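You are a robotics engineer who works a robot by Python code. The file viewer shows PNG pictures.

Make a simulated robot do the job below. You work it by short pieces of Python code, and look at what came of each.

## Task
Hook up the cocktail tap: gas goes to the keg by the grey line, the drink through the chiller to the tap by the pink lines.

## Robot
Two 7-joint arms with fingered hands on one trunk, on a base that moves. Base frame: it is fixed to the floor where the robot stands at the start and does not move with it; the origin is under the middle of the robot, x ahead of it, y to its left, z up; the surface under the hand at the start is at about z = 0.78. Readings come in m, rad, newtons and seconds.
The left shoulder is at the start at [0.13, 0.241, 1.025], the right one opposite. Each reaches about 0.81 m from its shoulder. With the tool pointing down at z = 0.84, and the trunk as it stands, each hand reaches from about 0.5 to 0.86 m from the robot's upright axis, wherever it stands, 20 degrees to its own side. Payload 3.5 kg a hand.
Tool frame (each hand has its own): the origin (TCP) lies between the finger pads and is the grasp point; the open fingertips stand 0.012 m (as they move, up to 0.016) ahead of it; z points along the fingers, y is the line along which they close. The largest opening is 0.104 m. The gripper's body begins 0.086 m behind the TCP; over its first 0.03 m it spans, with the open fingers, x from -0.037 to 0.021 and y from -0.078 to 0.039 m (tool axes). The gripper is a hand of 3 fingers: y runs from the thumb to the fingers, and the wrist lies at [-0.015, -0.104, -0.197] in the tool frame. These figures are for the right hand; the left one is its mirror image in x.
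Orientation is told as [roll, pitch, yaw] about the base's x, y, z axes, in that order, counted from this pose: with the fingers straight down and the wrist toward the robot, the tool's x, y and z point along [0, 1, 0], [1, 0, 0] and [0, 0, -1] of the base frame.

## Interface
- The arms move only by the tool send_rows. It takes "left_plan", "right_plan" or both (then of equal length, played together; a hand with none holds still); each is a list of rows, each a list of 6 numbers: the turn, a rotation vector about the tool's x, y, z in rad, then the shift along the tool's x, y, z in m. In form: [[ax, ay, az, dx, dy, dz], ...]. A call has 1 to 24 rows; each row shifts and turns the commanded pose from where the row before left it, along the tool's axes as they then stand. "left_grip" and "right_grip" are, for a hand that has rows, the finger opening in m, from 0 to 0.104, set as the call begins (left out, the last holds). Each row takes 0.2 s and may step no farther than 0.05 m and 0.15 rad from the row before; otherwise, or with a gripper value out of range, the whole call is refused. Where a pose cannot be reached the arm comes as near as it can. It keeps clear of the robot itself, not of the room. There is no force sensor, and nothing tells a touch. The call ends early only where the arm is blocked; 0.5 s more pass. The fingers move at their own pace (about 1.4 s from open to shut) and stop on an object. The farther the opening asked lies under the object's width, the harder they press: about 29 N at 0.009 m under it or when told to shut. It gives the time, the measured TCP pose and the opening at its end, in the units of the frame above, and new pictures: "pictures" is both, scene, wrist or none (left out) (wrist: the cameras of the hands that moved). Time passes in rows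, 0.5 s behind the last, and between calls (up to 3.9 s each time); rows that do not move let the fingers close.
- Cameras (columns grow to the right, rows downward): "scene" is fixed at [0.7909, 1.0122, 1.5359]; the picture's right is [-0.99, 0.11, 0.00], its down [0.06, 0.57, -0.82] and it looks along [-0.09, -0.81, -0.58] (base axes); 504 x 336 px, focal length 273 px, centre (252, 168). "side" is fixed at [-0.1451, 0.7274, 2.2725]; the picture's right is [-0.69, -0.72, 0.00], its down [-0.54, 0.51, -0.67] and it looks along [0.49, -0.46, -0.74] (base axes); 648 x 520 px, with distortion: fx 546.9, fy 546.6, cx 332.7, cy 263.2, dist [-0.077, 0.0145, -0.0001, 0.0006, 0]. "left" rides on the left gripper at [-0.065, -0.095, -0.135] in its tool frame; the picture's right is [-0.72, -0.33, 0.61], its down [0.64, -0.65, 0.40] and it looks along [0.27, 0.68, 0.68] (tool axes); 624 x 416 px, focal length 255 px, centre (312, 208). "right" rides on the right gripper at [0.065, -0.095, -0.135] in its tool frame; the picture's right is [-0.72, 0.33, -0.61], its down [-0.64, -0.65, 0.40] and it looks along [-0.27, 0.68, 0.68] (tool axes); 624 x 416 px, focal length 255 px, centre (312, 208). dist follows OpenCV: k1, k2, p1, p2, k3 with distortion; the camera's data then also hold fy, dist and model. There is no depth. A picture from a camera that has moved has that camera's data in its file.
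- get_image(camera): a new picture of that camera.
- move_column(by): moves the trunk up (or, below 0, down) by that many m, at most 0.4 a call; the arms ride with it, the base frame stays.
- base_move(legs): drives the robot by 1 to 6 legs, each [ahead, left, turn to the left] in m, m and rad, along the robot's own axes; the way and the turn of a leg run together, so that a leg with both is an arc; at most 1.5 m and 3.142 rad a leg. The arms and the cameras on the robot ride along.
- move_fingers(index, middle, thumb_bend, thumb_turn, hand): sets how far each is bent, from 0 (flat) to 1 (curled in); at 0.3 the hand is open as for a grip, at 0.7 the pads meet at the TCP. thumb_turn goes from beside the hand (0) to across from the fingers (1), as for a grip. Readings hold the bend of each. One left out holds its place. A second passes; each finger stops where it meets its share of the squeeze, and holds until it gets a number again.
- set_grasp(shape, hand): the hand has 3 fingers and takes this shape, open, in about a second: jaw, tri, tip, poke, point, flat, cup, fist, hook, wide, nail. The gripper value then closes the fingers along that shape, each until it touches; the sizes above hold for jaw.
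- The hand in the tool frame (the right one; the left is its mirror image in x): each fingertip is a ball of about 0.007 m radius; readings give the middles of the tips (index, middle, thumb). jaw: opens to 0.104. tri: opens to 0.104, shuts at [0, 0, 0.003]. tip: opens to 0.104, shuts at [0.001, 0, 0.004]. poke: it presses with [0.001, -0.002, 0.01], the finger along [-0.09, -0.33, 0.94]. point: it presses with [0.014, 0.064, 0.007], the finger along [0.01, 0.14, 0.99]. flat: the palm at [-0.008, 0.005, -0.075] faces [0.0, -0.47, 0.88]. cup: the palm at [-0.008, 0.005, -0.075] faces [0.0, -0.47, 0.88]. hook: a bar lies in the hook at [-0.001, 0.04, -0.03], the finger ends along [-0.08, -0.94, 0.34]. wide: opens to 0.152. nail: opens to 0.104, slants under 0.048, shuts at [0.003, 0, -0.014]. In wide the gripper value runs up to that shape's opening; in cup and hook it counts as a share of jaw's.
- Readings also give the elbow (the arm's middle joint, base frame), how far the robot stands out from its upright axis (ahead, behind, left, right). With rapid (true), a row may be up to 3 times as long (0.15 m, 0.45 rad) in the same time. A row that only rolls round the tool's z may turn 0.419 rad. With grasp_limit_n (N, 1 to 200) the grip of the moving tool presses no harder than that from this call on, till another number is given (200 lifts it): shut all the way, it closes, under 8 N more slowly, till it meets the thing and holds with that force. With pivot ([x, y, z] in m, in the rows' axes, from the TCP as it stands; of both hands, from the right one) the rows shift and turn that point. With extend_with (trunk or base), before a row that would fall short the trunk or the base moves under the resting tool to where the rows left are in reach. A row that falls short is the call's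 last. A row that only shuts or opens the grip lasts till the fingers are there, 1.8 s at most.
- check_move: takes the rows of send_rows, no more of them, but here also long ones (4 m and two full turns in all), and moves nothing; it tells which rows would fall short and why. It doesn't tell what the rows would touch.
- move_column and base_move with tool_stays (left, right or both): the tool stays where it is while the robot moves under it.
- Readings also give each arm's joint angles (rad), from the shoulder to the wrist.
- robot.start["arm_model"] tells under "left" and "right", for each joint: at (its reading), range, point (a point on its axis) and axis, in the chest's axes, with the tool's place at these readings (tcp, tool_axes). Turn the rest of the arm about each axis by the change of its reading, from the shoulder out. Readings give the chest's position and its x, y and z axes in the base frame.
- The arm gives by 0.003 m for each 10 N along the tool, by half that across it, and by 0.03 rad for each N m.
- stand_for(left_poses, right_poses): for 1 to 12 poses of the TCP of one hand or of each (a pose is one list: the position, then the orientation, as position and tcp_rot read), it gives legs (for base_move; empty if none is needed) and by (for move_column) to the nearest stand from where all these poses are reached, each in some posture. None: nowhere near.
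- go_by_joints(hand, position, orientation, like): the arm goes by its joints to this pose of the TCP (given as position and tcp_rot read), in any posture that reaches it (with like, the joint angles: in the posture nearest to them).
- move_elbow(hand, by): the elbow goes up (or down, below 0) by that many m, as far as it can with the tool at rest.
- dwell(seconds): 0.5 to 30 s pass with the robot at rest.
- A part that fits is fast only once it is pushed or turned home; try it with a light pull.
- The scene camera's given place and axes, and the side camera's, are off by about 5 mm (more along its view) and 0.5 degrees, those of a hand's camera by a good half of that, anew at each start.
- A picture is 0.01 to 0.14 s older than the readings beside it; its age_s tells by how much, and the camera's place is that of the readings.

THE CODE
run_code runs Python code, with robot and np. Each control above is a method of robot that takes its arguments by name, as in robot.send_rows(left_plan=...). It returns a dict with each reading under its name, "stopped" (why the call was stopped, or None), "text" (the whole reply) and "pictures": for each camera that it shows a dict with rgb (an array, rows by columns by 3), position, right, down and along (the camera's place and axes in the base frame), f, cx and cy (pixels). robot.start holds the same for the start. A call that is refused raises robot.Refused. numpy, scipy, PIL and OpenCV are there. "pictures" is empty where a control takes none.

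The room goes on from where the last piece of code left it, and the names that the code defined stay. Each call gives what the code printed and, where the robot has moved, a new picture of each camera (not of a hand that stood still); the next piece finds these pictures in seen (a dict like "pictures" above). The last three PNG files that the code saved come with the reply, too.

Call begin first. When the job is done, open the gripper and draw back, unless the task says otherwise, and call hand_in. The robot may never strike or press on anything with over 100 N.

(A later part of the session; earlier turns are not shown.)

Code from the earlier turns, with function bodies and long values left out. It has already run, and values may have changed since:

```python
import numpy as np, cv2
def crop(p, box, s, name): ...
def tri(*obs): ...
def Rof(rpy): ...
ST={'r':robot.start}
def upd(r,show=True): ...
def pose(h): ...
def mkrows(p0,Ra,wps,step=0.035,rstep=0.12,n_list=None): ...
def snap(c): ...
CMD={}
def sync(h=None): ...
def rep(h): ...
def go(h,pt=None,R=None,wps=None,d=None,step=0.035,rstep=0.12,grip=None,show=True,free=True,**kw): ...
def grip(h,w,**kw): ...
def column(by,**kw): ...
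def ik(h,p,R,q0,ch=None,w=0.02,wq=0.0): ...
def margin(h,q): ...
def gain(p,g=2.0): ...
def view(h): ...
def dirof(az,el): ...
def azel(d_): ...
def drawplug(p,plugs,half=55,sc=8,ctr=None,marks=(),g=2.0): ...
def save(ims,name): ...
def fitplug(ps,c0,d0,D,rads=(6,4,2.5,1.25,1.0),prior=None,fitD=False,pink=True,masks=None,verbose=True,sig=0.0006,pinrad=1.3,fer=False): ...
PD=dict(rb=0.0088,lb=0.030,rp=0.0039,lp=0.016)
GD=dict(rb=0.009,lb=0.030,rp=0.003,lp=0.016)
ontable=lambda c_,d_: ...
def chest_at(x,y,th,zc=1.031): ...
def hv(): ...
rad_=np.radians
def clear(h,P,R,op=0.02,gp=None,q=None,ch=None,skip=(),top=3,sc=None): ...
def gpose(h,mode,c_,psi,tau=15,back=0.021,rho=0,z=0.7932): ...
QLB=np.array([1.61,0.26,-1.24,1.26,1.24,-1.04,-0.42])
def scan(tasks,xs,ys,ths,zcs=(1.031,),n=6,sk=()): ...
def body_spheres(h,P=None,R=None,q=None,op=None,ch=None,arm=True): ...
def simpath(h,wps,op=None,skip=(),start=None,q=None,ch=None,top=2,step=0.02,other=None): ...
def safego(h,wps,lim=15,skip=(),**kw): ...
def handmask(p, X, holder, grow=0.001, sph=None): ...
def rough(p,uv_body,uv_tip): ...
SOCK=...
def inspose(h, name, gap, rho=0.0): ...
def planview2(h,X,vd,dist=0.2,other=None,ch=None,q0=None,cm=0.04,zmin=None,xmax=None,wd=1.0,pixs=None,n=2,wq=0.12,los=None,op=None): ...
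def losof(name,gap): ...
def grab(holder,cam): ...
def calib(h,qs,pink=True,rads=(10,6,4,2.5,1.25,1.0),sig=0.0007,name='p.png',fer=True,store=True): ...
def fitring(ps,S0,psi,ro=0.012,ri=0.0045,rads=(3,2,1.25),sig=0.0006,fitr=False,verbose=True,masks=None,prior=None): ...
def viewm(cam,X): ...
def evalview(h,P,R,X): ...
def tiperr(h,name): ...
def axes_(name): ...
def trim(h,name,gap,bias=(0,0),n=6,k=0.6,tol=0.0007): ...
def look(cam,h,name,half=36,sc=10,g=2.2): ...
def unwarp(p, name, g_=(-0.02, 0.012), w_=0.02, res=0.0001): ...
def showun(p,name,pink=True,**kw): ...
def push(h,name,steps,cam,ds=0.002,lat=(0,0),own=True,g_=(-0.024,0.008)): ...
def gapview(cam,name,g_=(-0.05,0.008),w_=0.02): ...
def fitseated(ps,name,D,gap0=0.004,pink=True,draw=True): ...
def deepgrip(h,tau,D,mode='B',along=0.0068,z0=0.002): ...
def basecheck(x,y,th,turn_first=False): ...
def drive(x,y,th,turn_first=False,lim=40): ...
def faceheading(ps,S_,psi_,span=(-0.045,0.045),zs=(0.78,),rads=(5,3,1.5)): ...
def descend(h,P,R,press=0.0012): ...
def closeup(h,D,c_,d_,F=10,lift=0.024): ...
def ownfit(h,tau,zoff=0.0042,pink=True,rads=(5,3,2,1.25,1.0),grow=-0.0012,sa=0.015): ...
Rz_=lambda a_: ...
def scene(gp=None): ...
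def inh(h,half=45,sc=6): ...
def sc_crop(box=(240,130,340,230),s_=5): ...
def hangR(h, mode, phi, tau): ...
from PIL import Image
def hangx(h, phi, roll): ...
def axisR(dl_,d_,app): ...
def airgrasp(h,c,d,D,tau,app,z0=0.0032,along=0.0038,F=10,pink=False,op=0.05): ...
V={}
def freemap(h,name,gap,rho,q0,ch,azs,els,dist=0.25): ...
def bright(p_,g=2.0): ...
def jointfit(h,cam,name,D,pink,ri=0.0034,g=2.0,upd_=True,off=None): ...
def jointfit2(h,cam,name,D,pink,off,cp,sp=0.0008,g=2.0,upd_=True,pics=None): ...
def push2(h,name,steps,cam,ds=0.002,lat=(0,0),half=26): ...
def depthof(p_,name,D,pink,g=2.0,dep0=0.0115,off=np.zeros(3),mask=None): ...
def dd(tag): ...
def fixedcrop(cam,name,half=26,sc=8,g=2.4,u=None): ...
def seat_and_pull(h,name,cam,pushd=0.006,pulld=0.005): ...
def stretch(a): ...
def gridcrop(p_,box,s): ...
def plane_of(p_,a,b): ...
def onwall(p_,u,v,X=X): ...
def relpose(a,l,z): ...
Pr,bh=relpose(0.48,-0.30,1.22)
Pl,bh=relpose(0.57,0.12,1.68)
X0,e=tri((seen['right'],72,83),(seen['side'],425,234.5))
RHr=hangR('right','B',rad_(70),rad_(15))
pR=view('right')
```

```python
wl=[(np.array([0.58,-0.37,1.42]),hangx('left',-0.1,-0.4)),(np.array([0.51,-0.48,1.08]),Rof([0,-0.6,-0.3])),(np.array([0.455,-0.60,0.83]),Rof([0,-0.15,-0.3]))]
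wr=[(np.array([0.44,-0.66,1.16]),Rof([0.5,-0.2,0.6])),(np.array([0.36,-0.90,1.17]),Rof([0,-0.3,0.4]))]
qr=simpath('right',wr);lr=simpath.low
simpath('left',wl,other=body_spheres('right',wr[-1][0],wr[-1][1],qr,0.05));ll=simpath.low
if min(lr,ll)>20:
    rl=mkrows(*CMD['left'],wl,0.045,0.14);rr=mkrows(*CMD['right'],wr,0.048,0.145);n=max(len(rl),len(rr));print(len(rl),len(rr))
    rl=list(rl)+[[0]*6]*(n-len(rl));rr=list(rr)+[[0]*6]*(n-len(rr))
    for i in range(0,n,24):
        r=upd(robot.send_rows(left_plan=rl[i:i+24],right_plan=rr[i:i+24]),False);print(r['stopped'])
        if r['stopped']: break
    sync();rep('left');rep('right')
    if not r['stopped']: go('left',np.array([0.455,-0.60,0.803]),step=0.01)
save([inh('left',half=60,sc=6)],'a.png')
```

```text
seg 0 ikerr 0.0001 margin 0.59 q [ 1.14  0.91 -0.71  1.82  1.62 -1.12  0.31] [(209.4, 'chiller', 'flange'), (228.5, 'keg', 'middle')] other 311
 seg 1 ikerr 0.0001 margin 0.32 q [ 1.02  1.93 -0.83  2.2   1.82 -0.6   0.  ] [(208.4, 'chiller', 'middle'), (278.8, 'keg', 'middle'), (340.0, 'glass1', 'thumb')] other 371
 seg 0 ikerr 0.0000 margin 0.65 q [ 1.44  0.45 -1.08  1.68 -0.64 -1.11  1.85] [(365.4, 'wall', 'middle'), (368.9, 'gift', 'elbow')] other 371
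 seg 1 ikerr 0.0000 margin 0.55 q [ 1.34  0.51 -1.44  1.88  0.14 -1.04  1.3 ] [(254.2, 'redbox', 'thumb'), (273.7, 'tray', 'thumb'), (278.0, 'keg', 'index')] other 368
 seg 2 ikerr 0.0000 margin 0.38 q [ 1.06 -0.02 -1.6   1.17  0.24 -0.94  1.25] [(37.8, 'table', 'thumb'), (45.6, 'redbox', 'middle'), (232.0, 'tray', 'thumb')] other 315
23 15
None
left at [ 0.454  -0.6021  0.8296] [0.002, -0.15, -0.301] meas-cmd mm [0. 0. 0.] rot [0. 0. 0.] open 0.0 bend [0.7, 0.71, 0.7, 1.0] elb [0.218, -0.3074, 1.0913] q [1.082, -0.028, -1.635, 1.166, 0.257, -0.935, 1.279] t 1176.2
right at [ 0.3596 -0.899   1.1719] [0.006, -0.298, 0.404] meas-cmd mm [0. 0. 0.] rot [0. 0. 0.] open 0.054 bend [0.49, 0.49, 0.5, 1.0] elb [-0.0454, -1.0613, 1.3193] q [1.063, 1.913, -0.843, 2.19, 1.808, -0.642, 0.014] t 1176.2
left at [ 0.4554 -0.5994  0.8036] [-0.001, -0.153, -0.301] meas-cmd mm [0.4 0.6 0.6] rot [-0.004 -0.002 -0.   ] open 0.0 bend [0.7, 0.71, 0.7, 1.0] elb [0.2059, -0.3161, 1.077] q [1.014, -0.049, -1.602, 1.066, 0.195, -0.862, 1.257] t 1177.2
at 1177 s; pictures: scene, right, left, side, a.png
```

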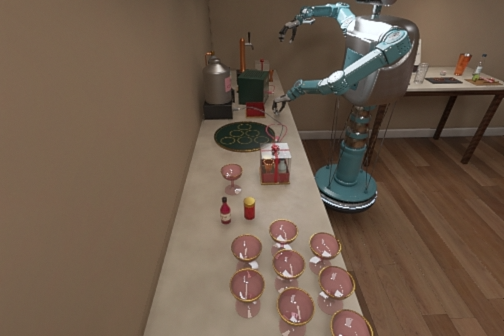

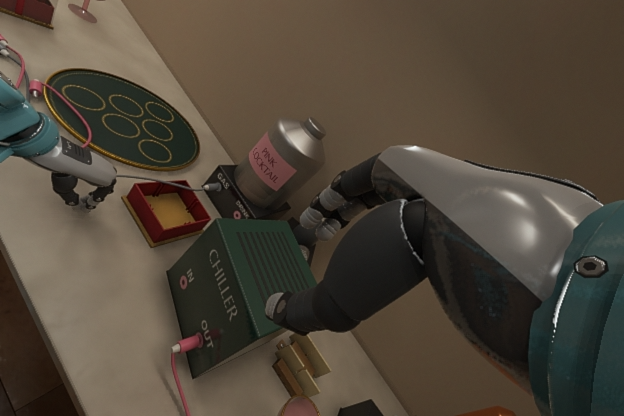

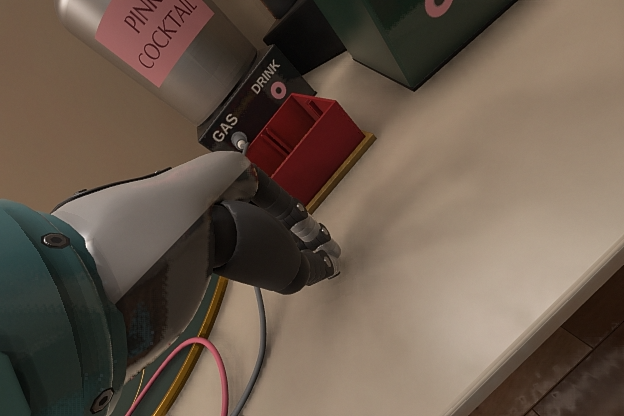

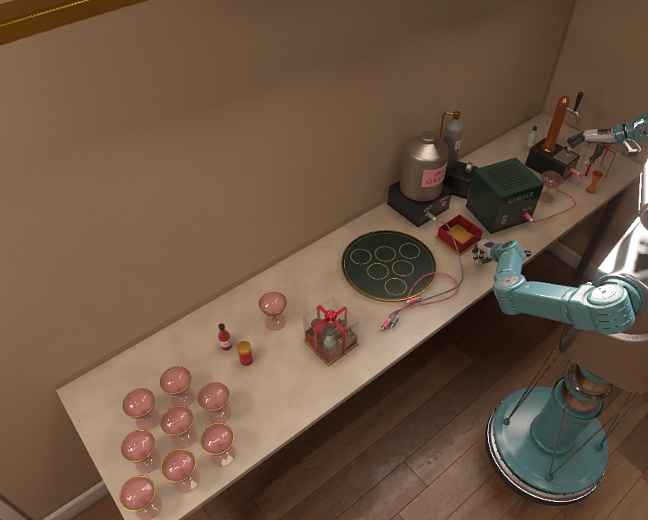

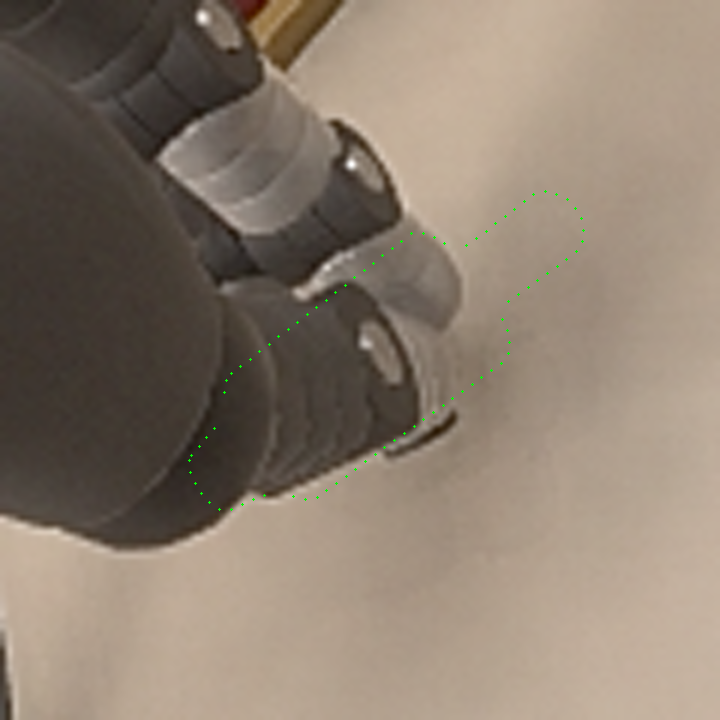

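```python
ok=safego('left',[(np.array([0.44,-0.55,0.95]),Rof([0,-0.1,-0.3])),(np.array([0.47,-0.17,1.02]),Rof([0,0.25,-0.2]))],lim=10,grip=0.028,grasp_limit_n=10)
pL=view('left');Image.fromarray(gain(pL,1.3)).resize((1248,832),Image.LANCZOS).save('a.png');crop(snap('side'),(350,220,500,350),8,'b.png')
```

```text
seg 0 ikerr 0.0000 margin 0.40 q [ 1.23  0.21 -1.47  1.64  0.49 -1.25  1.14] [(30.1, 'table', 'thumb'), (45.1, 'redbox', 'middle')] other 300
 seg 1 ikerr 0.0000 margin 0.67 q [ 1.42  0.9  -1.27  1.41  1.32 -1.27  0.24] [(147.0, 'redbox', 'index'), (162.2, 'gift', 'middle'), (162.4, 'table', 'thumb')] other 314
left at [ 0.4689 -0.1681  1.0185] [-0.009, 0.251, -0.203] meas-cmd mm [-1.1  1.9 -1.5] rot [-0.008  0.003 -0.001] open 0.0282 bend [0.59, 0.6, 0.59, 1.0] elb [0.1538, -0.0531, 1.2178] q [1.433, 0.902, -1.288, 1.41, 1.333, -1.262, 0.23] t 1180.9
at 1181 s; pictures: scene, left, side, a.png, b.png
```

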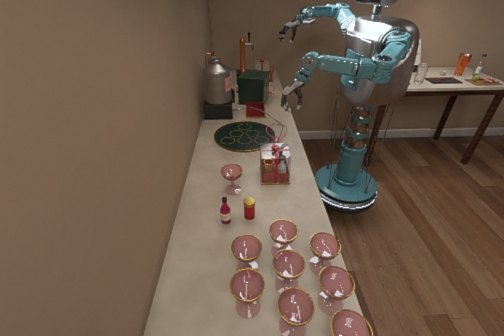

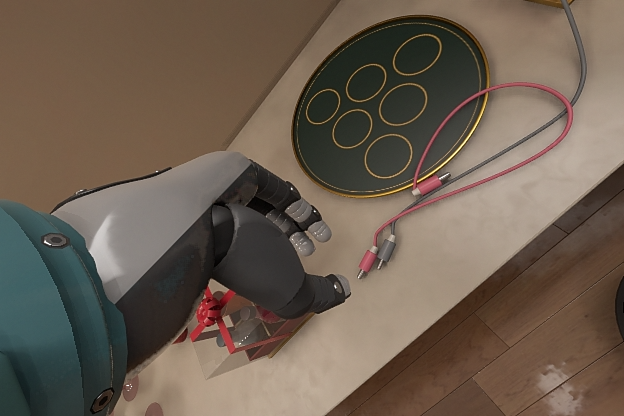

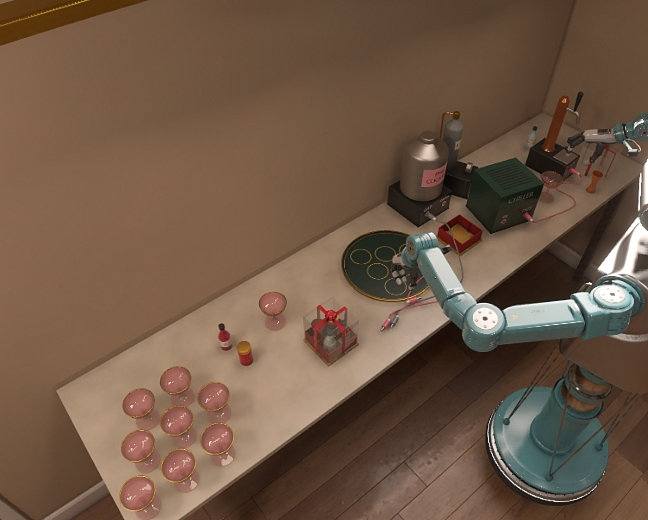

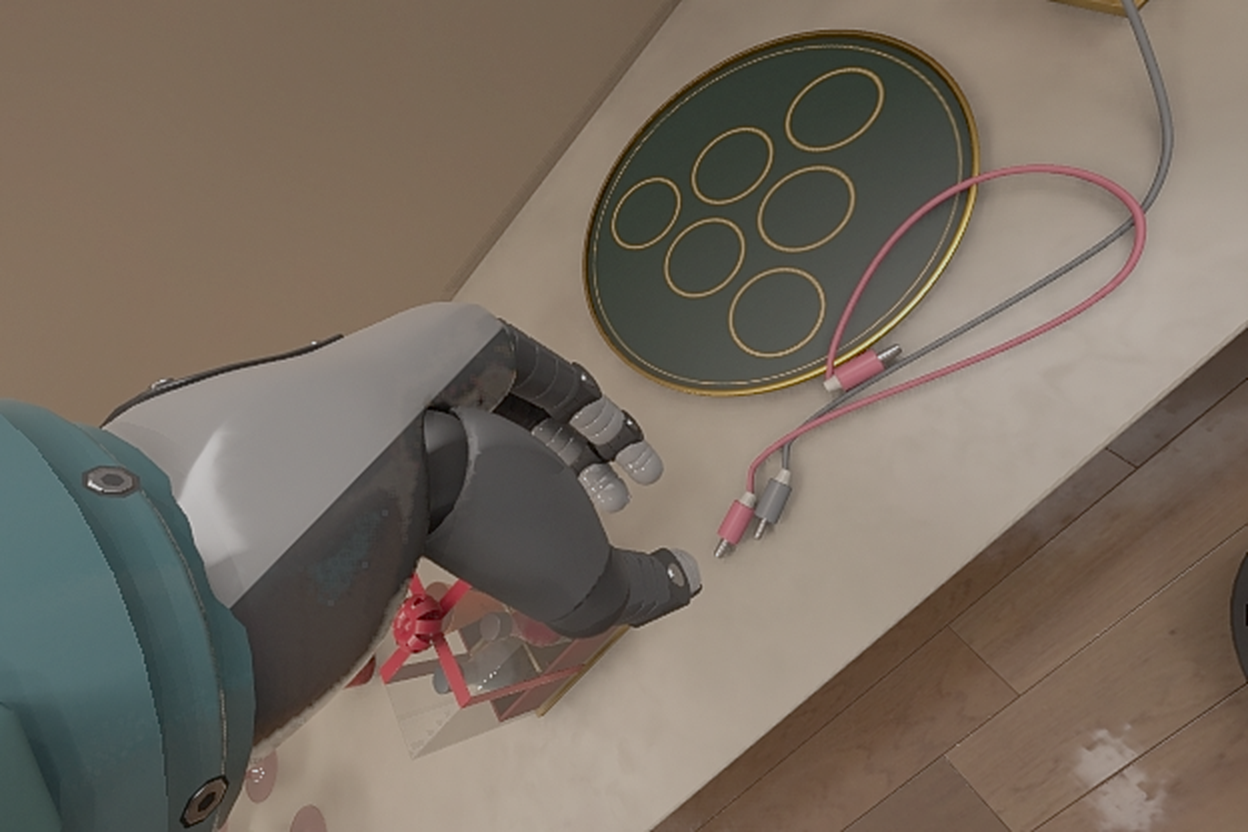

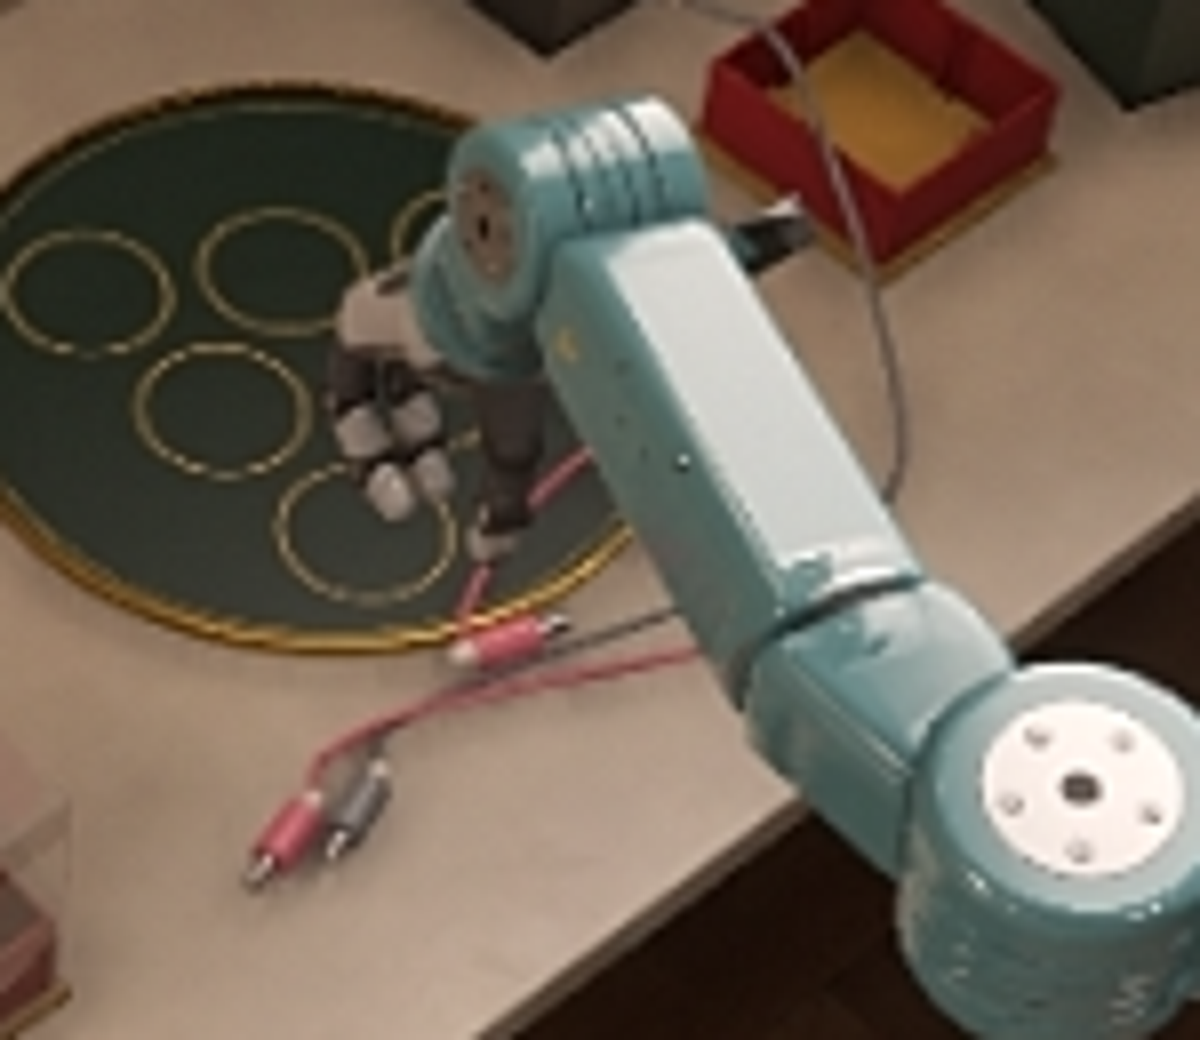

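```python
cY,dY=rough(pL,(430,185),(449,175));cX,dX=rough(pL,(368.5,260),(359.5,277));cG,dG=rough(pL,(386.5,249.5),(379.5,268))
for c_,d_ in((cX,dX),(cY,dY),(cG,dG)): print(np.round(c_,3),np.round(np.degrees(azel(d_)[0])))
Pl,bh=relpose(0.45,0.33,1.2);safego('left',[(Pl,Rof([0,-0.3,bh-0.4]))],lim=40)
drive(-0.09,-0.20,0.1);column(-0.10)
P,R=gpose('right','B',cY,azel(dY)[0],tau=0,back=0.018,z=0.7925)
ok=safego('right',[(P+[-0.02,-0.05,0.25],R),(P+[-0.01,0.02,0.11],R)],lim=30,grip=0.026);p1=view('right')
ok=safego('right',[(P+[-0.025,0.02,0.06],R)],lim=30);p2=view('right')
cY,dY,_=fitplug([p1,p2],cY,dY,PD,prior=lambda c_,d_:np.r_[(c_[2]-0.789)/0.002,d_[2]/0.1],fer=True)
save([drawplug(p_,[(cY,dY,PD)],half=65,sc=6,g=1.7) for p_ in(p1,p2)],'a.png')
```

```text
[ 0.509 -0.148  0.789] 103.0
[ 0.514 -0.292  0.789] -113.0
[ 0.499 -0.179  0.789] 110.0
 seg 0 ikerr 0.0000 margin 0.34 q [ 1.52  1.57 -1.06  2.17  1.55 -0.96  0.28] [(171.5, 'gift', 'middle'), (240.8, 'table', 'middle')] other 371
left at [ 0.3529 -0.1698  1.2005] [0.003, -0.296, -0.338] meas-cmd mm [-1.   0.1  0.5] rot [0.004 0.003 0.001] open 0.0282 bend [0.59, 0.6, 0.59, 1.0] elb [-0.0284, 0.0172, 1.2666] q [1.463, 1.569, -0.995, 2.173, 1.552, -0.965, 0.279] t 1182.8
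base path [(219, 'chiller'), (316, 'gift'), (342, 'glass1')]
t 1185.5 stopped None base [-0.0894, -0.2102, 0.102] trunk [-0.353, 0.401]
  left [0.3209, 0.1725, 1.1994] [0.003, -0.304, -0.294] open 0.0282 elb [-0.0693, 0.3417, 1.2672] q [1.459, 1.574, -0.997, 2.175, 1.553, -0.953, 0.278]
  right [0.3603, -0.5561, 1.172] [0.004, -0.297, 0.446] open 0.054 elb [-0.0372, -0.735, 1.3175] q [1.065, 1.913, -0.841, 2.19, 1.81, -0.646, 0.012]
t 1187.3 stopped None base [-0.0895, -0.21, 0.102] trunk [-0.253, 0.501]
  left [0.3212, 0.1712, 1.1013] [0.003, -0.304, -0.293] open 0.0282 elb [-0.0807, 0.3375, 1.1984] q [1.035, 1.752, -0.541, 2.264, 1.648, -0.82, 0.276]
  right [0.3613, -0.5563, 1.0738] [0.001, -0.301, 0.446] open 0.054 elb [-0.0388, -0.7251, 1.2358] q [1.155, 2.042, -0.885, 2.264, 1.92, -0.579, -0.07]
 seg 0 ikerr 0.0003 margin 0.00 q [ 1.55  0.55 -1.03  1.8   0.78 -2.01  1.38] [(236.5, 'tray', 'index'), (251.5, 'table', 'index'), (260.5, 'redbox', 'middle')] other 370
 seg 1 ikerr 0.0000 margin 0.03 q [ 1.38  0.39 -1.28  1.65  0.59 -1.77  1.56] [(96.5, 'tray', 'index'), (111.5, 'table', 'index')] other 310
right at [ 0.503  -0.2663  0.9034] [0.003, 0.002, -0.405] meas-cmd mm [-2.   2.6  0.9] rot [0.004 0.001 0.   ] open 0.028 bend [0.6, 0.6, 0.59, 1.0] elb [0.3025, -0.5032, 1.0847] q [1.48, 0.41, -1.403, 1.651, 0.693, -1.721, 1.646] t 1190.5
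 seg 0 ikerr 0.0000 margin 0.31 q [ 1.4   0.43 -1.47  1.67  0.62 -1.66  1.71] [(51.7, 'tray', 'index'), (61.5, 'table', 'index')] other 312
right at [ 0.4881 -0.2683  0.85  ] [0.003, 0.002, -0.403] meas-cmd mm [-1.9  0.6 -2.5] rot [0.004 0.001 0.002] open 0.028 bend [0.6, 0.6, 0.59, 1.0] elb [0.294, -0.5055, 1.0623] q [1.396, 0.424, -1.471, 1.672, 0.62, -1.658, 1.717] t 1191.5
plug c [ 0.5153 -0.2912  0.7895] az/el deg [-111.9   -2.2] n [(42, 9), (47, 9)] med px 0.20  [[0.1, -0.3, 0.1], [-0.0, 0.3, -0.0]]
at 1191 s; pictures: scene, right, left, side, a.png
```

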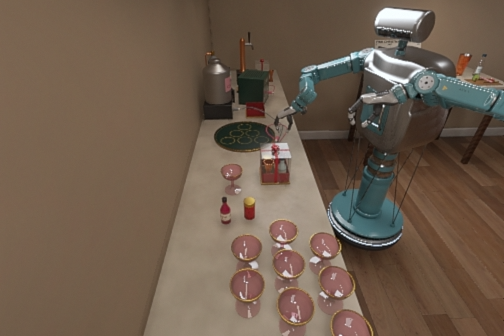

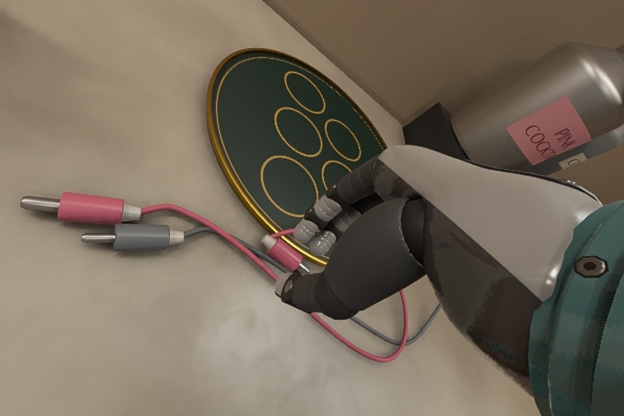

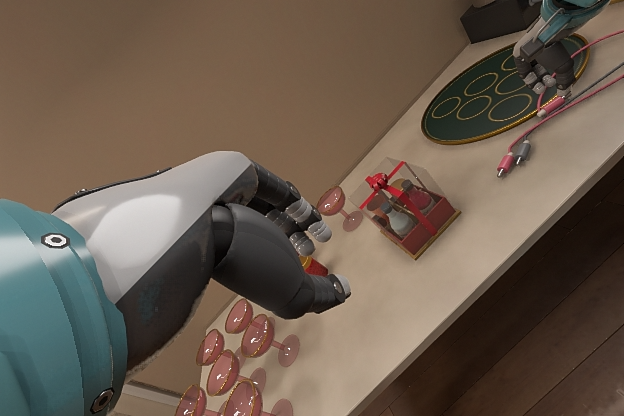

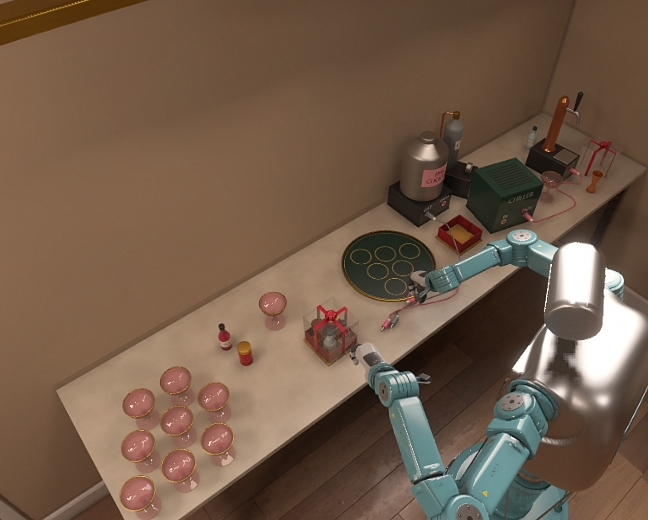

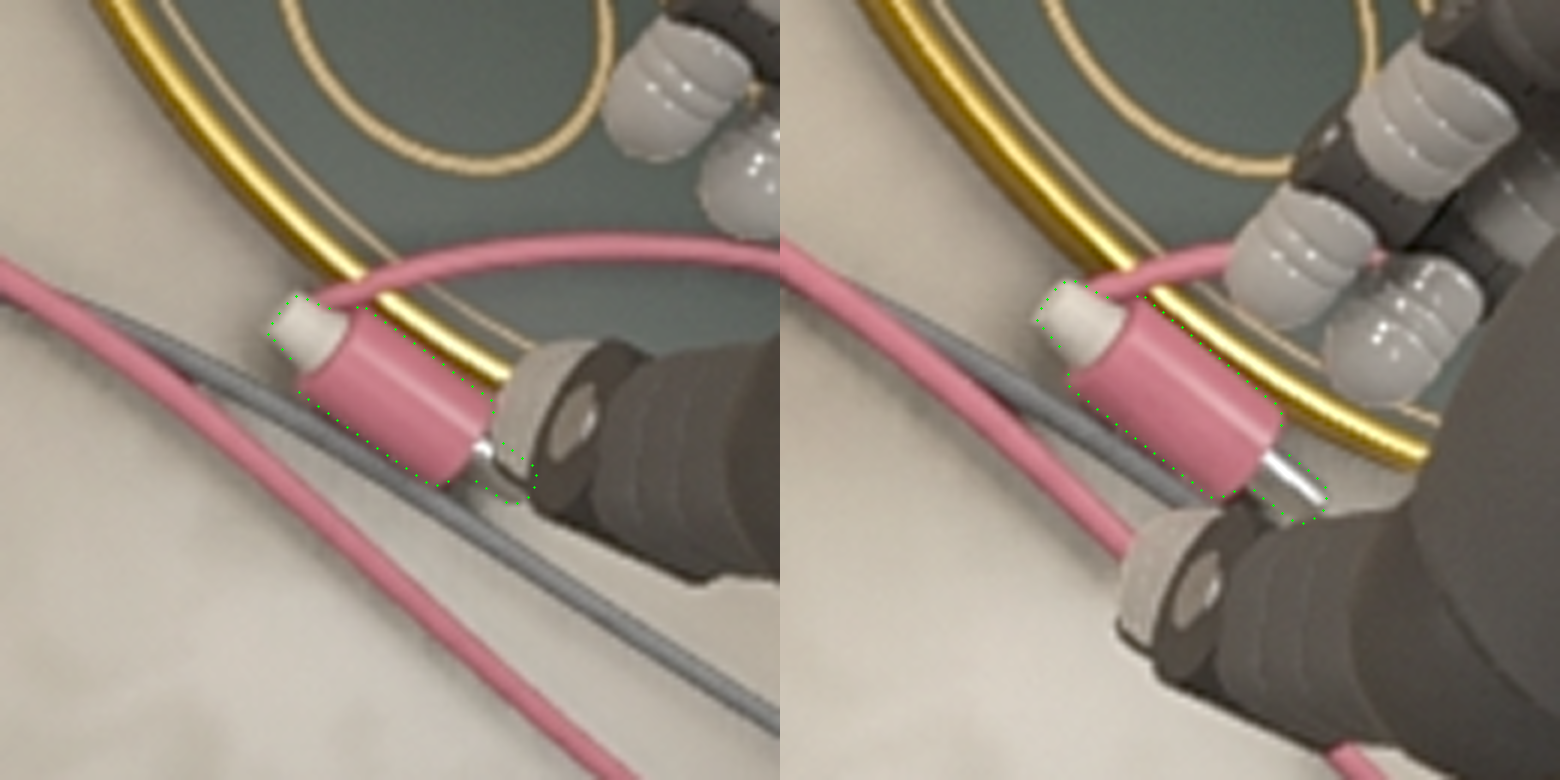

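```python
cX,dX=rough(p2,(92,208),(22,203));cG,dG=rough(p2,(142,237),(82,237))
cX,dX,_=fitplug([p1,p2],cX,dX,PD,prior=ontable,fer=True,rads=(8,5,3,2,1.25,1));cG,dG,_=fitplug([p1,p2],cG,dG,GD,prior=ontable,fer=True,pink=False,rads=(8,5,3,2,1.25,1))
nX=np.array([-dX[1],dX[0],0]);print('G centre along/left',(cG-cX)@dX,(cG-cX)@nX,'G tip',(cG+0.031*dG-cX)@dX,(cG+0.031*dG-cX)@nX)
P,R=gpose('left','B',cX,azel(dX)[0],tau=6,back=0.019,z=0.7925)
o=scan([('left',P,R,np.array([1.3,0.5,-1.2,1.5,0.6,-1.3,1.2]))],(-0.2,-0.1),(-0.6,-0.5,-0.4),(-0.3,-0.1,0.1),(1.16,),n=4)
deepgrip('left',11,PD,'B',along=0.004,z0=0.003)
for rho in (0,15):
    P,R=inspose('left','IN',-0.012,rho);P2,R2=inspose('left','IN',0.06,rho)
    o=scan([('left',P,R,np.array(QLB)),('left',P2+[0,0,0.06],R2,np.array(QLB))],(-0.2,-0.14,-0.08),(-0.9,-0.8,-0.7,-0.6),(-0.7,-0.5,-0.3),(1.16,),n=5)
```

```text
plug c [ 0.5098 -0.1471  0.7889] az/el deg [102.7   0.3] n [(80, 44), (91, 49)] med px 0.24  [[0.1, 0.4, 0.1], [-0.1, -0.4, -0.7]]
plug c [ 0.4994 -0.1783  0.7887] az/el deg [106.9  -0.3] n [(65, 29), (58, 29)] med px 0.23  [[0.1, 0.4, -0.2], [-0.1, -0.4, -0.9]]
G centre along/left -0.028093809811680977 0.016992517369970258 G tip 0.0028215049292553045 0.019259676894191554
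(1.06, (-0.1, -0.6, -0.1, 1.16), [[0.8, 1.07, -0.77, 1.41, 0.72, -0.95, 0.66]])
(1.05, (-0.1, -0.6, 0.1, 1.16), [[1.1, 0.75, -1.0, 1.18, 0.7, -0.96, 0.55]])
(1.02, (-0.2, -0.5, -0.3, 1.16), [[0.93, 1.02, -0.86, 1.24, 0.68, -0.98, 0.78]])
(0.96, (-0.2, -0.6, -0.3, 1.16), [[0.84, 1.06, -0.67, 1.0, 0.85, -0.84, 0.42]])
(0.84, (-0.2, -0.7, -0.7, 1.16), [[1.05, 0.86, -0.78, 1.15, 1.63, -1.17, -1.28], [1.0, 1.14, -0.81, 1.65, 1.68, -1.11, -0.98]])
(0.82, (-0.2, -0.6, -0.7, 1.16), [[1.23, 0.57, -0.85, 0.85, 1.51, -1.16, -1.27], [1.23, 0.87, -1.0, 1.46, 1.56, -1.1, -0.86]])
(0.8, (-0.14, -0.8, -0.3, 1.16), [[1.22, 0.57, -1.03, 1.13, 1.64, -1.21, -1.34], [1.26, 0.84, -1.09, 1.64, 1.69, -1.17, -1.04]])
(0.79, (-0.2, -0.8, -0.7, 1.16), [[0.8, 1.07, -0.57, 1.26, 1.74, -1.22, -1.41], [0.38, 1.3, -0.19, 1.72, 1.81, -1.17, -1.18]])
(0.78, (-0.14, -0.7, -0.5, 1.16), [[1.16, 0.66, -0.98, 1.26, 1.55, -1.12, -1.13], [1.22, 0.9, -1.07, 1.73, 1.57, -1.09, -0.81]])
(0.83, (-0.14, -0.7, -0.5, 1.16), [[0.98, 0.63, -0.69, 1.18, 1.7, -1.14, -1.37], [0.88, 0.87, -0.68, 1.69, 1.7, -1.07, -1.04]])
(0.78, (-0.14, -0.6, -0.7, 1.16), [[0.91, 0.7, -0.63, 1.24, 1.64, -1.03, -1.22], [0.83, 0.93, -0.65, 1.73, 1.59, -0.96, -0.86]])
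(0.77, (-0.08, -0.7, -0.3, 1.16), [[1.04, 0.44, -0.86, 1.25, 1.62, -1.1, -1.26], [1.04, 0.67, -0.92, 1.74, 1.61, -1.03, -0.92]])
(0.76, (-0.14, -0.8, -0.5, 1.16), [[0.82, 0.85, -0.58, 1.28, 1.84, -1.21, -1.48], [0.6, 1.09, -0.42, 1.75, 1.9, -1.13, -1.24]])
(0.76, (-0.14, -0.6, -0.5, 1.16), [[1.14, 0.36, -0.77, 0.9, 1.61, -1.09, -1.37], [1.07, 0.62, -0.85, 1.5, 1.56, -1.03, -0.93]])
at 1191 s; pictures: none, as the robot has not moved
```

```python
S_,psi_=SOCK['IN'];bIN=(-0.12,-0.80,-0.25,1.16);chn=chest_at(*bIN)
P,R=inspose('left','IN',0.004,5)
ql,e_,_=ik('left',P,R,np.array([1.22,0.57,-1.03,1.13,1.64,-1.21,-1.34]),chn,w=0.02);print(np.round(ql,2),e_,margin('left',ql).min(),clear('left',P,R,0.014,q=ql,ch=chn))
O_=body_spheres('left',P,R,ql,0.014,chn)
for el,daz in ((-32,8),(-55,6)):
    V['INr',el]=planview2('right',S_-0.003*dirof(psi_,0),dirof(psi_+rad_(90-daz),rad_(el)),dist=0.29,other=O_,ch=chn,q0=np.array([1.5,0.5,-1.2,1.2,1.5,-1.1,-0.3]),cm=0.045,wd=3,zmin=0.92,pixs=[(230,90),(150,150),(300,90),(120,320),(170,220)],los=losof('IN',0.004)[:2],n=3)
```

```text
[ 1.14  0.58 -0.98  1.26  1.67 -1.19 -1.32] 5.373288778134005e-06 0.8200278881541798 [(23.2, 'chiller', 'middle'), (41.1, 'table', 'thumb'), (72.0, 'redbox', 'thumb')]
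view right P [ 0.504 -1.036  0.931] rpy [ 0.91 -0.4  -0.09] q [ 1.    0.5  -0.8   1.27  1.75 -0.49 -0.07] pix [107. 322.] dist 0.364 az/el [ 62. -31.] cost 0.47 occ [0 0] [(40.9, 'chiller', 'index'), (44.2, 'glass1', 'thumb')] other 186
view right P [ 0.496 -1.053  0.934] rpy [ 0.15 -0.24  0.54] q [ 1.38  0.5  -1.11  1.2   1.53 -0.86 -0.27] pix [142. 138.] dist 0.373 az/el [ 63. -36.] cost 0.75 occ [0 0] [(36.9, 'glass1', 'thumb'), (44.3, 'chiller', 'index')] other 199
view right P [ 0.478 -1.037  0.925] rpy [ 0.52 -0.26  0.34] q [ 1.25  0.52 -1.    1.2   1.71 -0.84 -0.19] pix [161. 202.] dist 0.380 az/el [ 62. -34.] cost 0.75 occ [0 0] [(41.0, 'glass1', 'thumb'), (43.1, 'chiller', 'index')] other 183
view right P [ 0.362 -0.871  0.934] rpy [ 0.77  1.26 -0.49] q [ 1.39  0.37 -1.29  1.38  1.83 -1.25  1.77] pix [230.  90.] dist 0.290 az/el [ 64. -55.] cost 0.04 occ [0 0] [(44.8, 'chiller', 'palm'), (108.5, 'table', 'middle')] other 71
view right P [ 0.375 -0.841  0.959] rpy [1.53 1.22 0.17] q [ 1.23  0.34 -1.1   1.39  1.81 -1.14  1.71] pix [299.  87.] dist 0.295 az/el [ 64. -55.] cost 0.04 occ [0 0] [(44.7, 'chiller', 'palm'), (125.3, 'table', 'middle')] other 43
view right P [ 0.52  -0.831  1.029] rpy [-0.9   0.21  2.02] q [ 1.62  0.04 -1.22  1.04  1.68 -0.96 -1.82] pix [145. 147.] dist 0.308 az/el [ 64. -55.] cost 0.06 occ [0 0] [(43.9, 'chiller', 'index'), (204.2, 'redbox', 'index')] other 59
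at 1191 s; pictures: none, as the robot has not moved
```

```python
Pr,bh=relpose(0.47,-0.30,1.12)
ok=safego('right',[(CMD['right'][0]+[0,0,0.12],CMD['right'][1]),(Pr,Rof([0.3,-0.4,bh+0.3]))],lim=30)
drive(-0.11,-0.55,-0.1)
P,R=gpose('left','B',cX,azel(dX)[0],tau=6,back=0.019,z=0.7925)
ok=safego('left',[(P+[-0.03,0,0.2],R),(P+[-0.02,0,0.07],R)],lim=30,grip=0.022);p1=view('left')
cX,dX,_=fitplug([p1],cX,dX,PD,prior=ontable,fer=True);cG,dG,_=fitplug([p1],cG,dG,GD,prior=ontable,fer=True,pink=False)
save([drawplug(p1,[(cX,dX,PD),(cG,dG,GD)],half=65,sc=6,g=1.7)],'a.png');print(ST['r']['left_fingertips'])
```

```text
seg 0 ikerr 0.0000 margin 0.17 q [ 1.61  0.43 -1.37  1.73  0.82 -1.84  1.65] [(69.9, 'tray', 'index'), (80.7, 'table', 'middle')] other 299
 seg 1 ikerr 0.0002 margin 0.21 q [ 1.61  1.63 -1.1   2.17  1.77 -0.76  0.31] [(179.0, 'tray', 'middle'), (192.2, 'table', 'middle'), (315.8, 'redbox', 'middle')] other 318
right at [ 0.411  -0.4591  1.1211] [0.297, -0.401, 0.405] meas-cmd mm [2.3 1.5 1.1] rot [-0.002 -0.002  0.002] open 0.028 bend [0.6, 0.6, 0.59, 1.0] elb [0.0566, -0.7344, 1.1703] q [1.461, 1.632, -0.958, 2.164, 1.778, -0.752, 0.307] t 1194.6
base path [(176, 'chiller'), (257, 'gift'), (300, 'redbox')]
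t 1197.7 stopped None base [-0.1115, -0.5384, -0.097] trunk [-0.253, 0.501]
  left [0.3673, -0.2547, 1.1006] [0.003, -0.302, -0.497] open 0.0282 elb [0.0068, -0.014, 1.2015] q [1.035, 1.751, -0.545, 2.262, 1.646, -0.82, 0.276]
  right [0.3263, -0.892, 1.1203] [0.3, -0.4, 0.2] open 0.028 elb [-0.077, -1.0919, 1.1715] q [1.461, 1.63, -0.96, 2.164, 1.777, -0.754, 0.309]
 seg 0 ikerr 0.0001 margin 0.27 q [ 1.15  1.16 -0.69  1.78  0.89 -1.52  0.7 ] [(123.7, 'gift', 'middle'), (200.9, 'table', 'index')] other 371
 seg 1 ikerr 0.0000 margin 0.53 q [ 0.92  1.12 -0.8   1.69  0.72 -1.21  0.81] [(70.9, 'table', 'index'), (93.5, 'gift', 'middle')] other 371
left at [ 0.4894 -0.152   0.8599] [0.102, 0.0, 0.22] meas-cmd mm [-1.3 -1.  -2.6] rot [-0.003 -0.001 -0.003] open 0.0209 bend [0.61, 0.61, 0.62, 1.0] elb [0.1335, -0.0644, 1.0518] q [0.867, 1.094, -0.735, 1.688, 0.696, -1.225, 0.785] t 1200.4
plug c [ 0.5088 -0.1452  0.7889] az/el deg [102.3   0.1] n [(41, 9)] med px 0.13  
plug c [ 0.4986 -0.1772  0.7887] az/el deg [107.1   0.1] n [(42, 9)] med px 0.25  
[[-0.0066, 0.0176, 0.004], [0.0107, 0.0183, 0.0046], [0.0001, -0.0186, 0.0025]]
at 1200 s; pictures: scene, right, left, side, a.png
```

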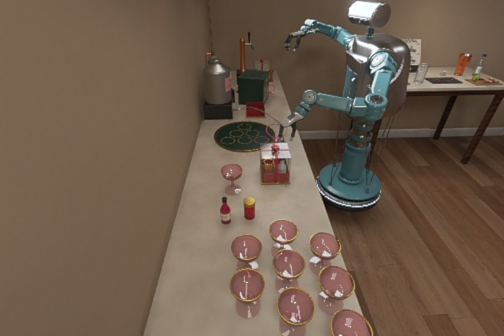

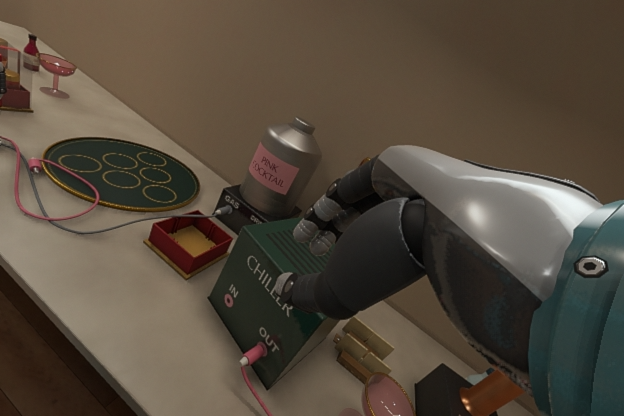

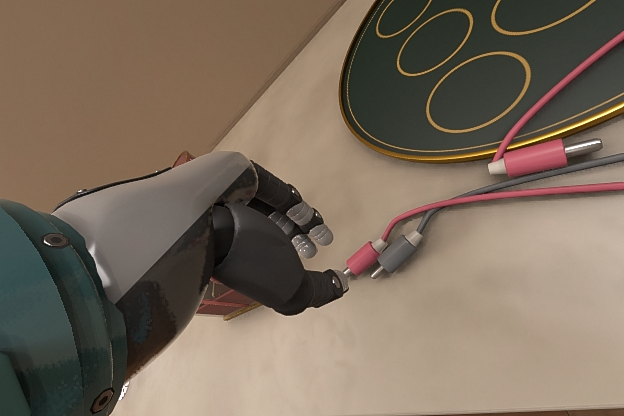

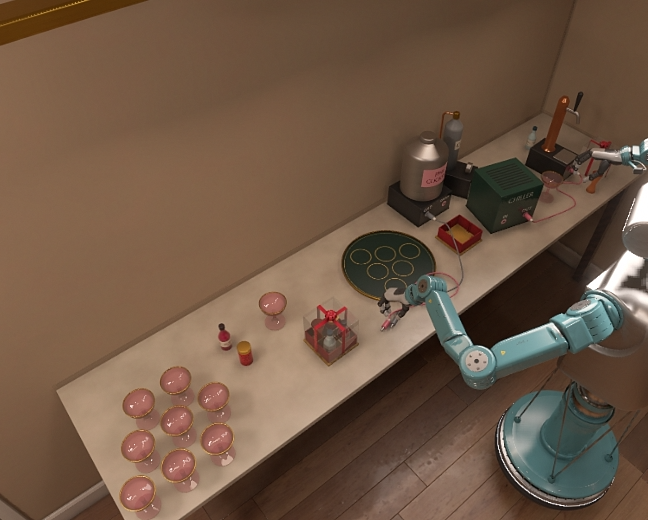

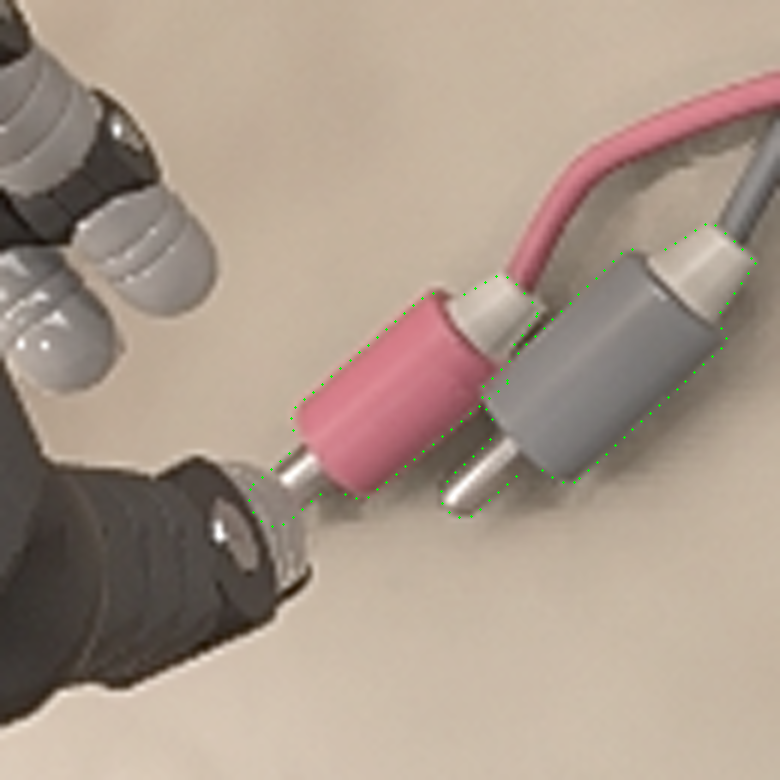

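```python
cX=cX+np.array([0.0005,-0.001,0])
P,R=gpose('left','B',cX,azel(dX)[0],tau=6,back=0.019,z=0.7925)
Pf=P+0.019*dX+0.001*R[:,1]
grip('left',0.024)
go('left',Pf+[0,0,0.02],R,step=0.012,show=False);go('left',Pf+[0,0,0.006],R,step=0.006,show=False,free=False)
e_=pose('left')[0]-Pf;go('left',d=np.r_[-0.6*e_[:2],-0.0045],show=False,free=False);print(np.round((pose('left')[0]-Pf)*1000,1));pa=view('left')
go('left',d=-0.023*dX,step=0.004,show=False,free=False);pb=view('left')
go('left',d=0.004*dX,show=False,free=False);upd(robot.dwell(seconds=0.5),False);pc=view('left');print(np.round((pose('left')[0]-P)*1000,1))
c3,d3,_=fitplug([pc],cX,dX,PD,prior=ontable,fer=True,masks=[handmask(pc,cX,'left',grow=0.0)])
print(np.round(pc['R'].T@(c3-pc['P'])*1000,1),np.round(pc['R'].T@d3,3))
save([drawplug(p_,[(c_,d_,PD)],half=60,sc=4,g=1.7) for p_,c_,d_ in((pa,cX,dX),(pb,cX,dX),(pc,c3,d3))],'a.png')
```

```text
left at [ 0.4895 -0.1519  0.8601] [0.102, 0.0, 0.22] meas-cmd mm [-0.8 -0.6 -1.6] rot [-0.002 -0.    -0.002] open 0.021 bend [0.61, 0.6, 0.62, 1.0] elb [0.1335, -0.0644, 1.0518] q [0.867, 1.094, -0.735, 1.688, 0.696, -1.225, 0.785] t 1200.8
  tips [[-0.0062, 0.0189, 0.0028], [0.0112, 0.0185, 0.004], [0.0, -0.0199, 0.0034]]
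[ 0.3 -1.8  1.3]
[ 2.3 -1.8  1.7]
plug c [ 0.5087 -0.1438  0.7891] az/el deg [106.   -0.1] n [(21, 0)] med px 0.18  
[ 7.1 -2.1  6.5] [ 0.992 -0.067  0.105]
at 1206 s; pictures: scene, left, side, a.png
```

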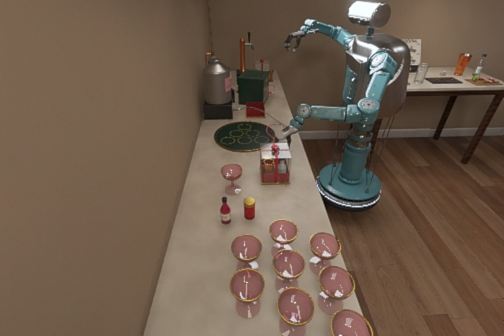

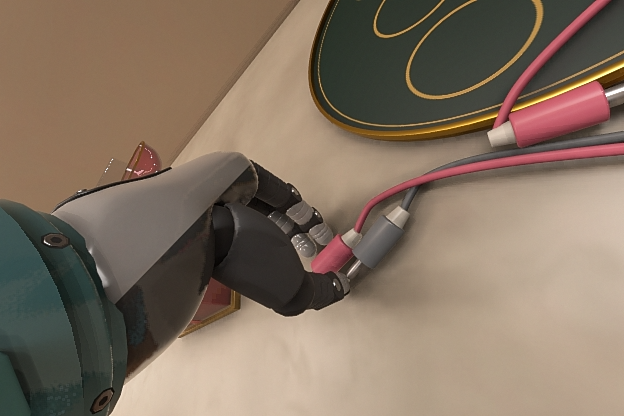

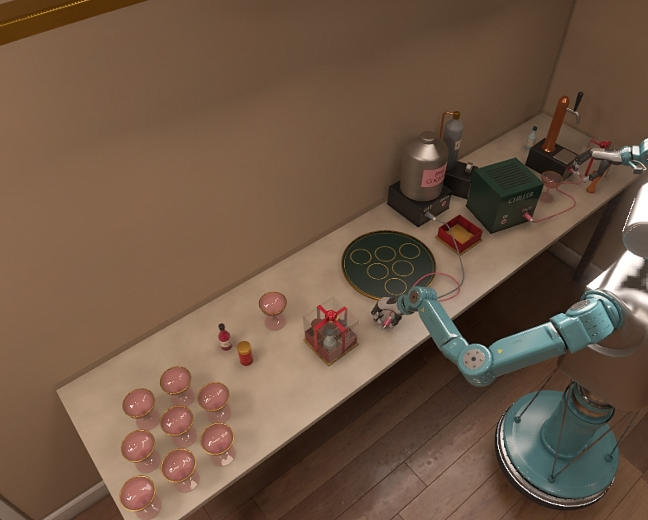

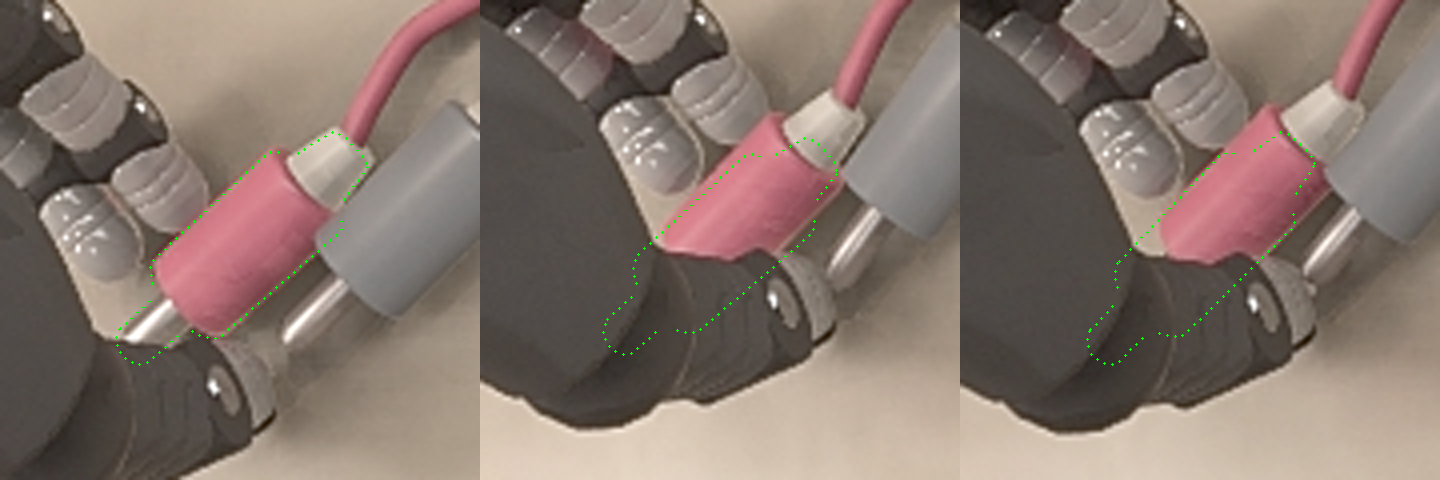

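```python
grip('left',0.0,grasp_limit_n=8)
go('left',d=[0,0,0.006],show=False,free=False);go('left',d=0.02*dX+0.028*R[:,1],step=0.008,show=False);go('left',d=[0,0,-0.006],show=False,free=False)
grip('left',0.03);upd(robot.dwell(seconds=0.5),False)
go('left',d=[-0.012,0,0.05],step=0.012);p1=view('left')
Image.fromarray(gain(p1,1.5)[150:350,250:450]).resize((800,800),Image.BICUBIC).save('a.png')
```

```text
left at [ 0.5126 -0.1521  0.7943] [0.103, 0.003, 0.212] meas-cmd mm [ 1.1 -1.9  0.3] rot [-0.002  0.003 -0.002] open 0.012 bend [0.66, 0.66, 0.64, 1.0] elb [0.1508, -0.0854, 1.0177] q [0.829, 0.969, -0.766, 1.477, 0.611, -1.073, 0.738] t 1207.2
  tips [[-0.006, 0.0109, 0.0037], [0.0112, 0.0121, 0.0039], [0.0, -0.0163, 0.0031]]
left at [ 0.5366 -0.1258  0.7943] [0.1, 0.0, 0.211] meas-cmd mm [2.  0.1 0.3] rot [-0.003 -0.001 -0.002] open 0.029 bend [0.58, 0.58, 0.59, 1.0] elb [0.1633, -0.0971, 1.0215] q [0.89, 0.922, -0.759, 1.295, 0.66, -1.005, 0.604] t 1211.7
  tips [[-0.0058, 0.023, 0.0034], [0.0109, 0.0221, 0.0037], [0.0001, -0.0233, 0.003]]
left at [ 0.5228 -0.1271  0.8434] [0.103, 0.003, 0.212] meas-cmd mm [ 0.2 -1.2 -0.6] rot [-0.001  0.003 -0.001] open 0.0278 bend [0.58, 0.58, 0.6, 1.0] elb [0.1522, -0.0803, 1.0396] q [0.906, 1.011, -0.719, 1.457, 0.709, -1.133, 0.625] t 1213.6
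at 1214 s; pictures: scene, left, side, a.png
```

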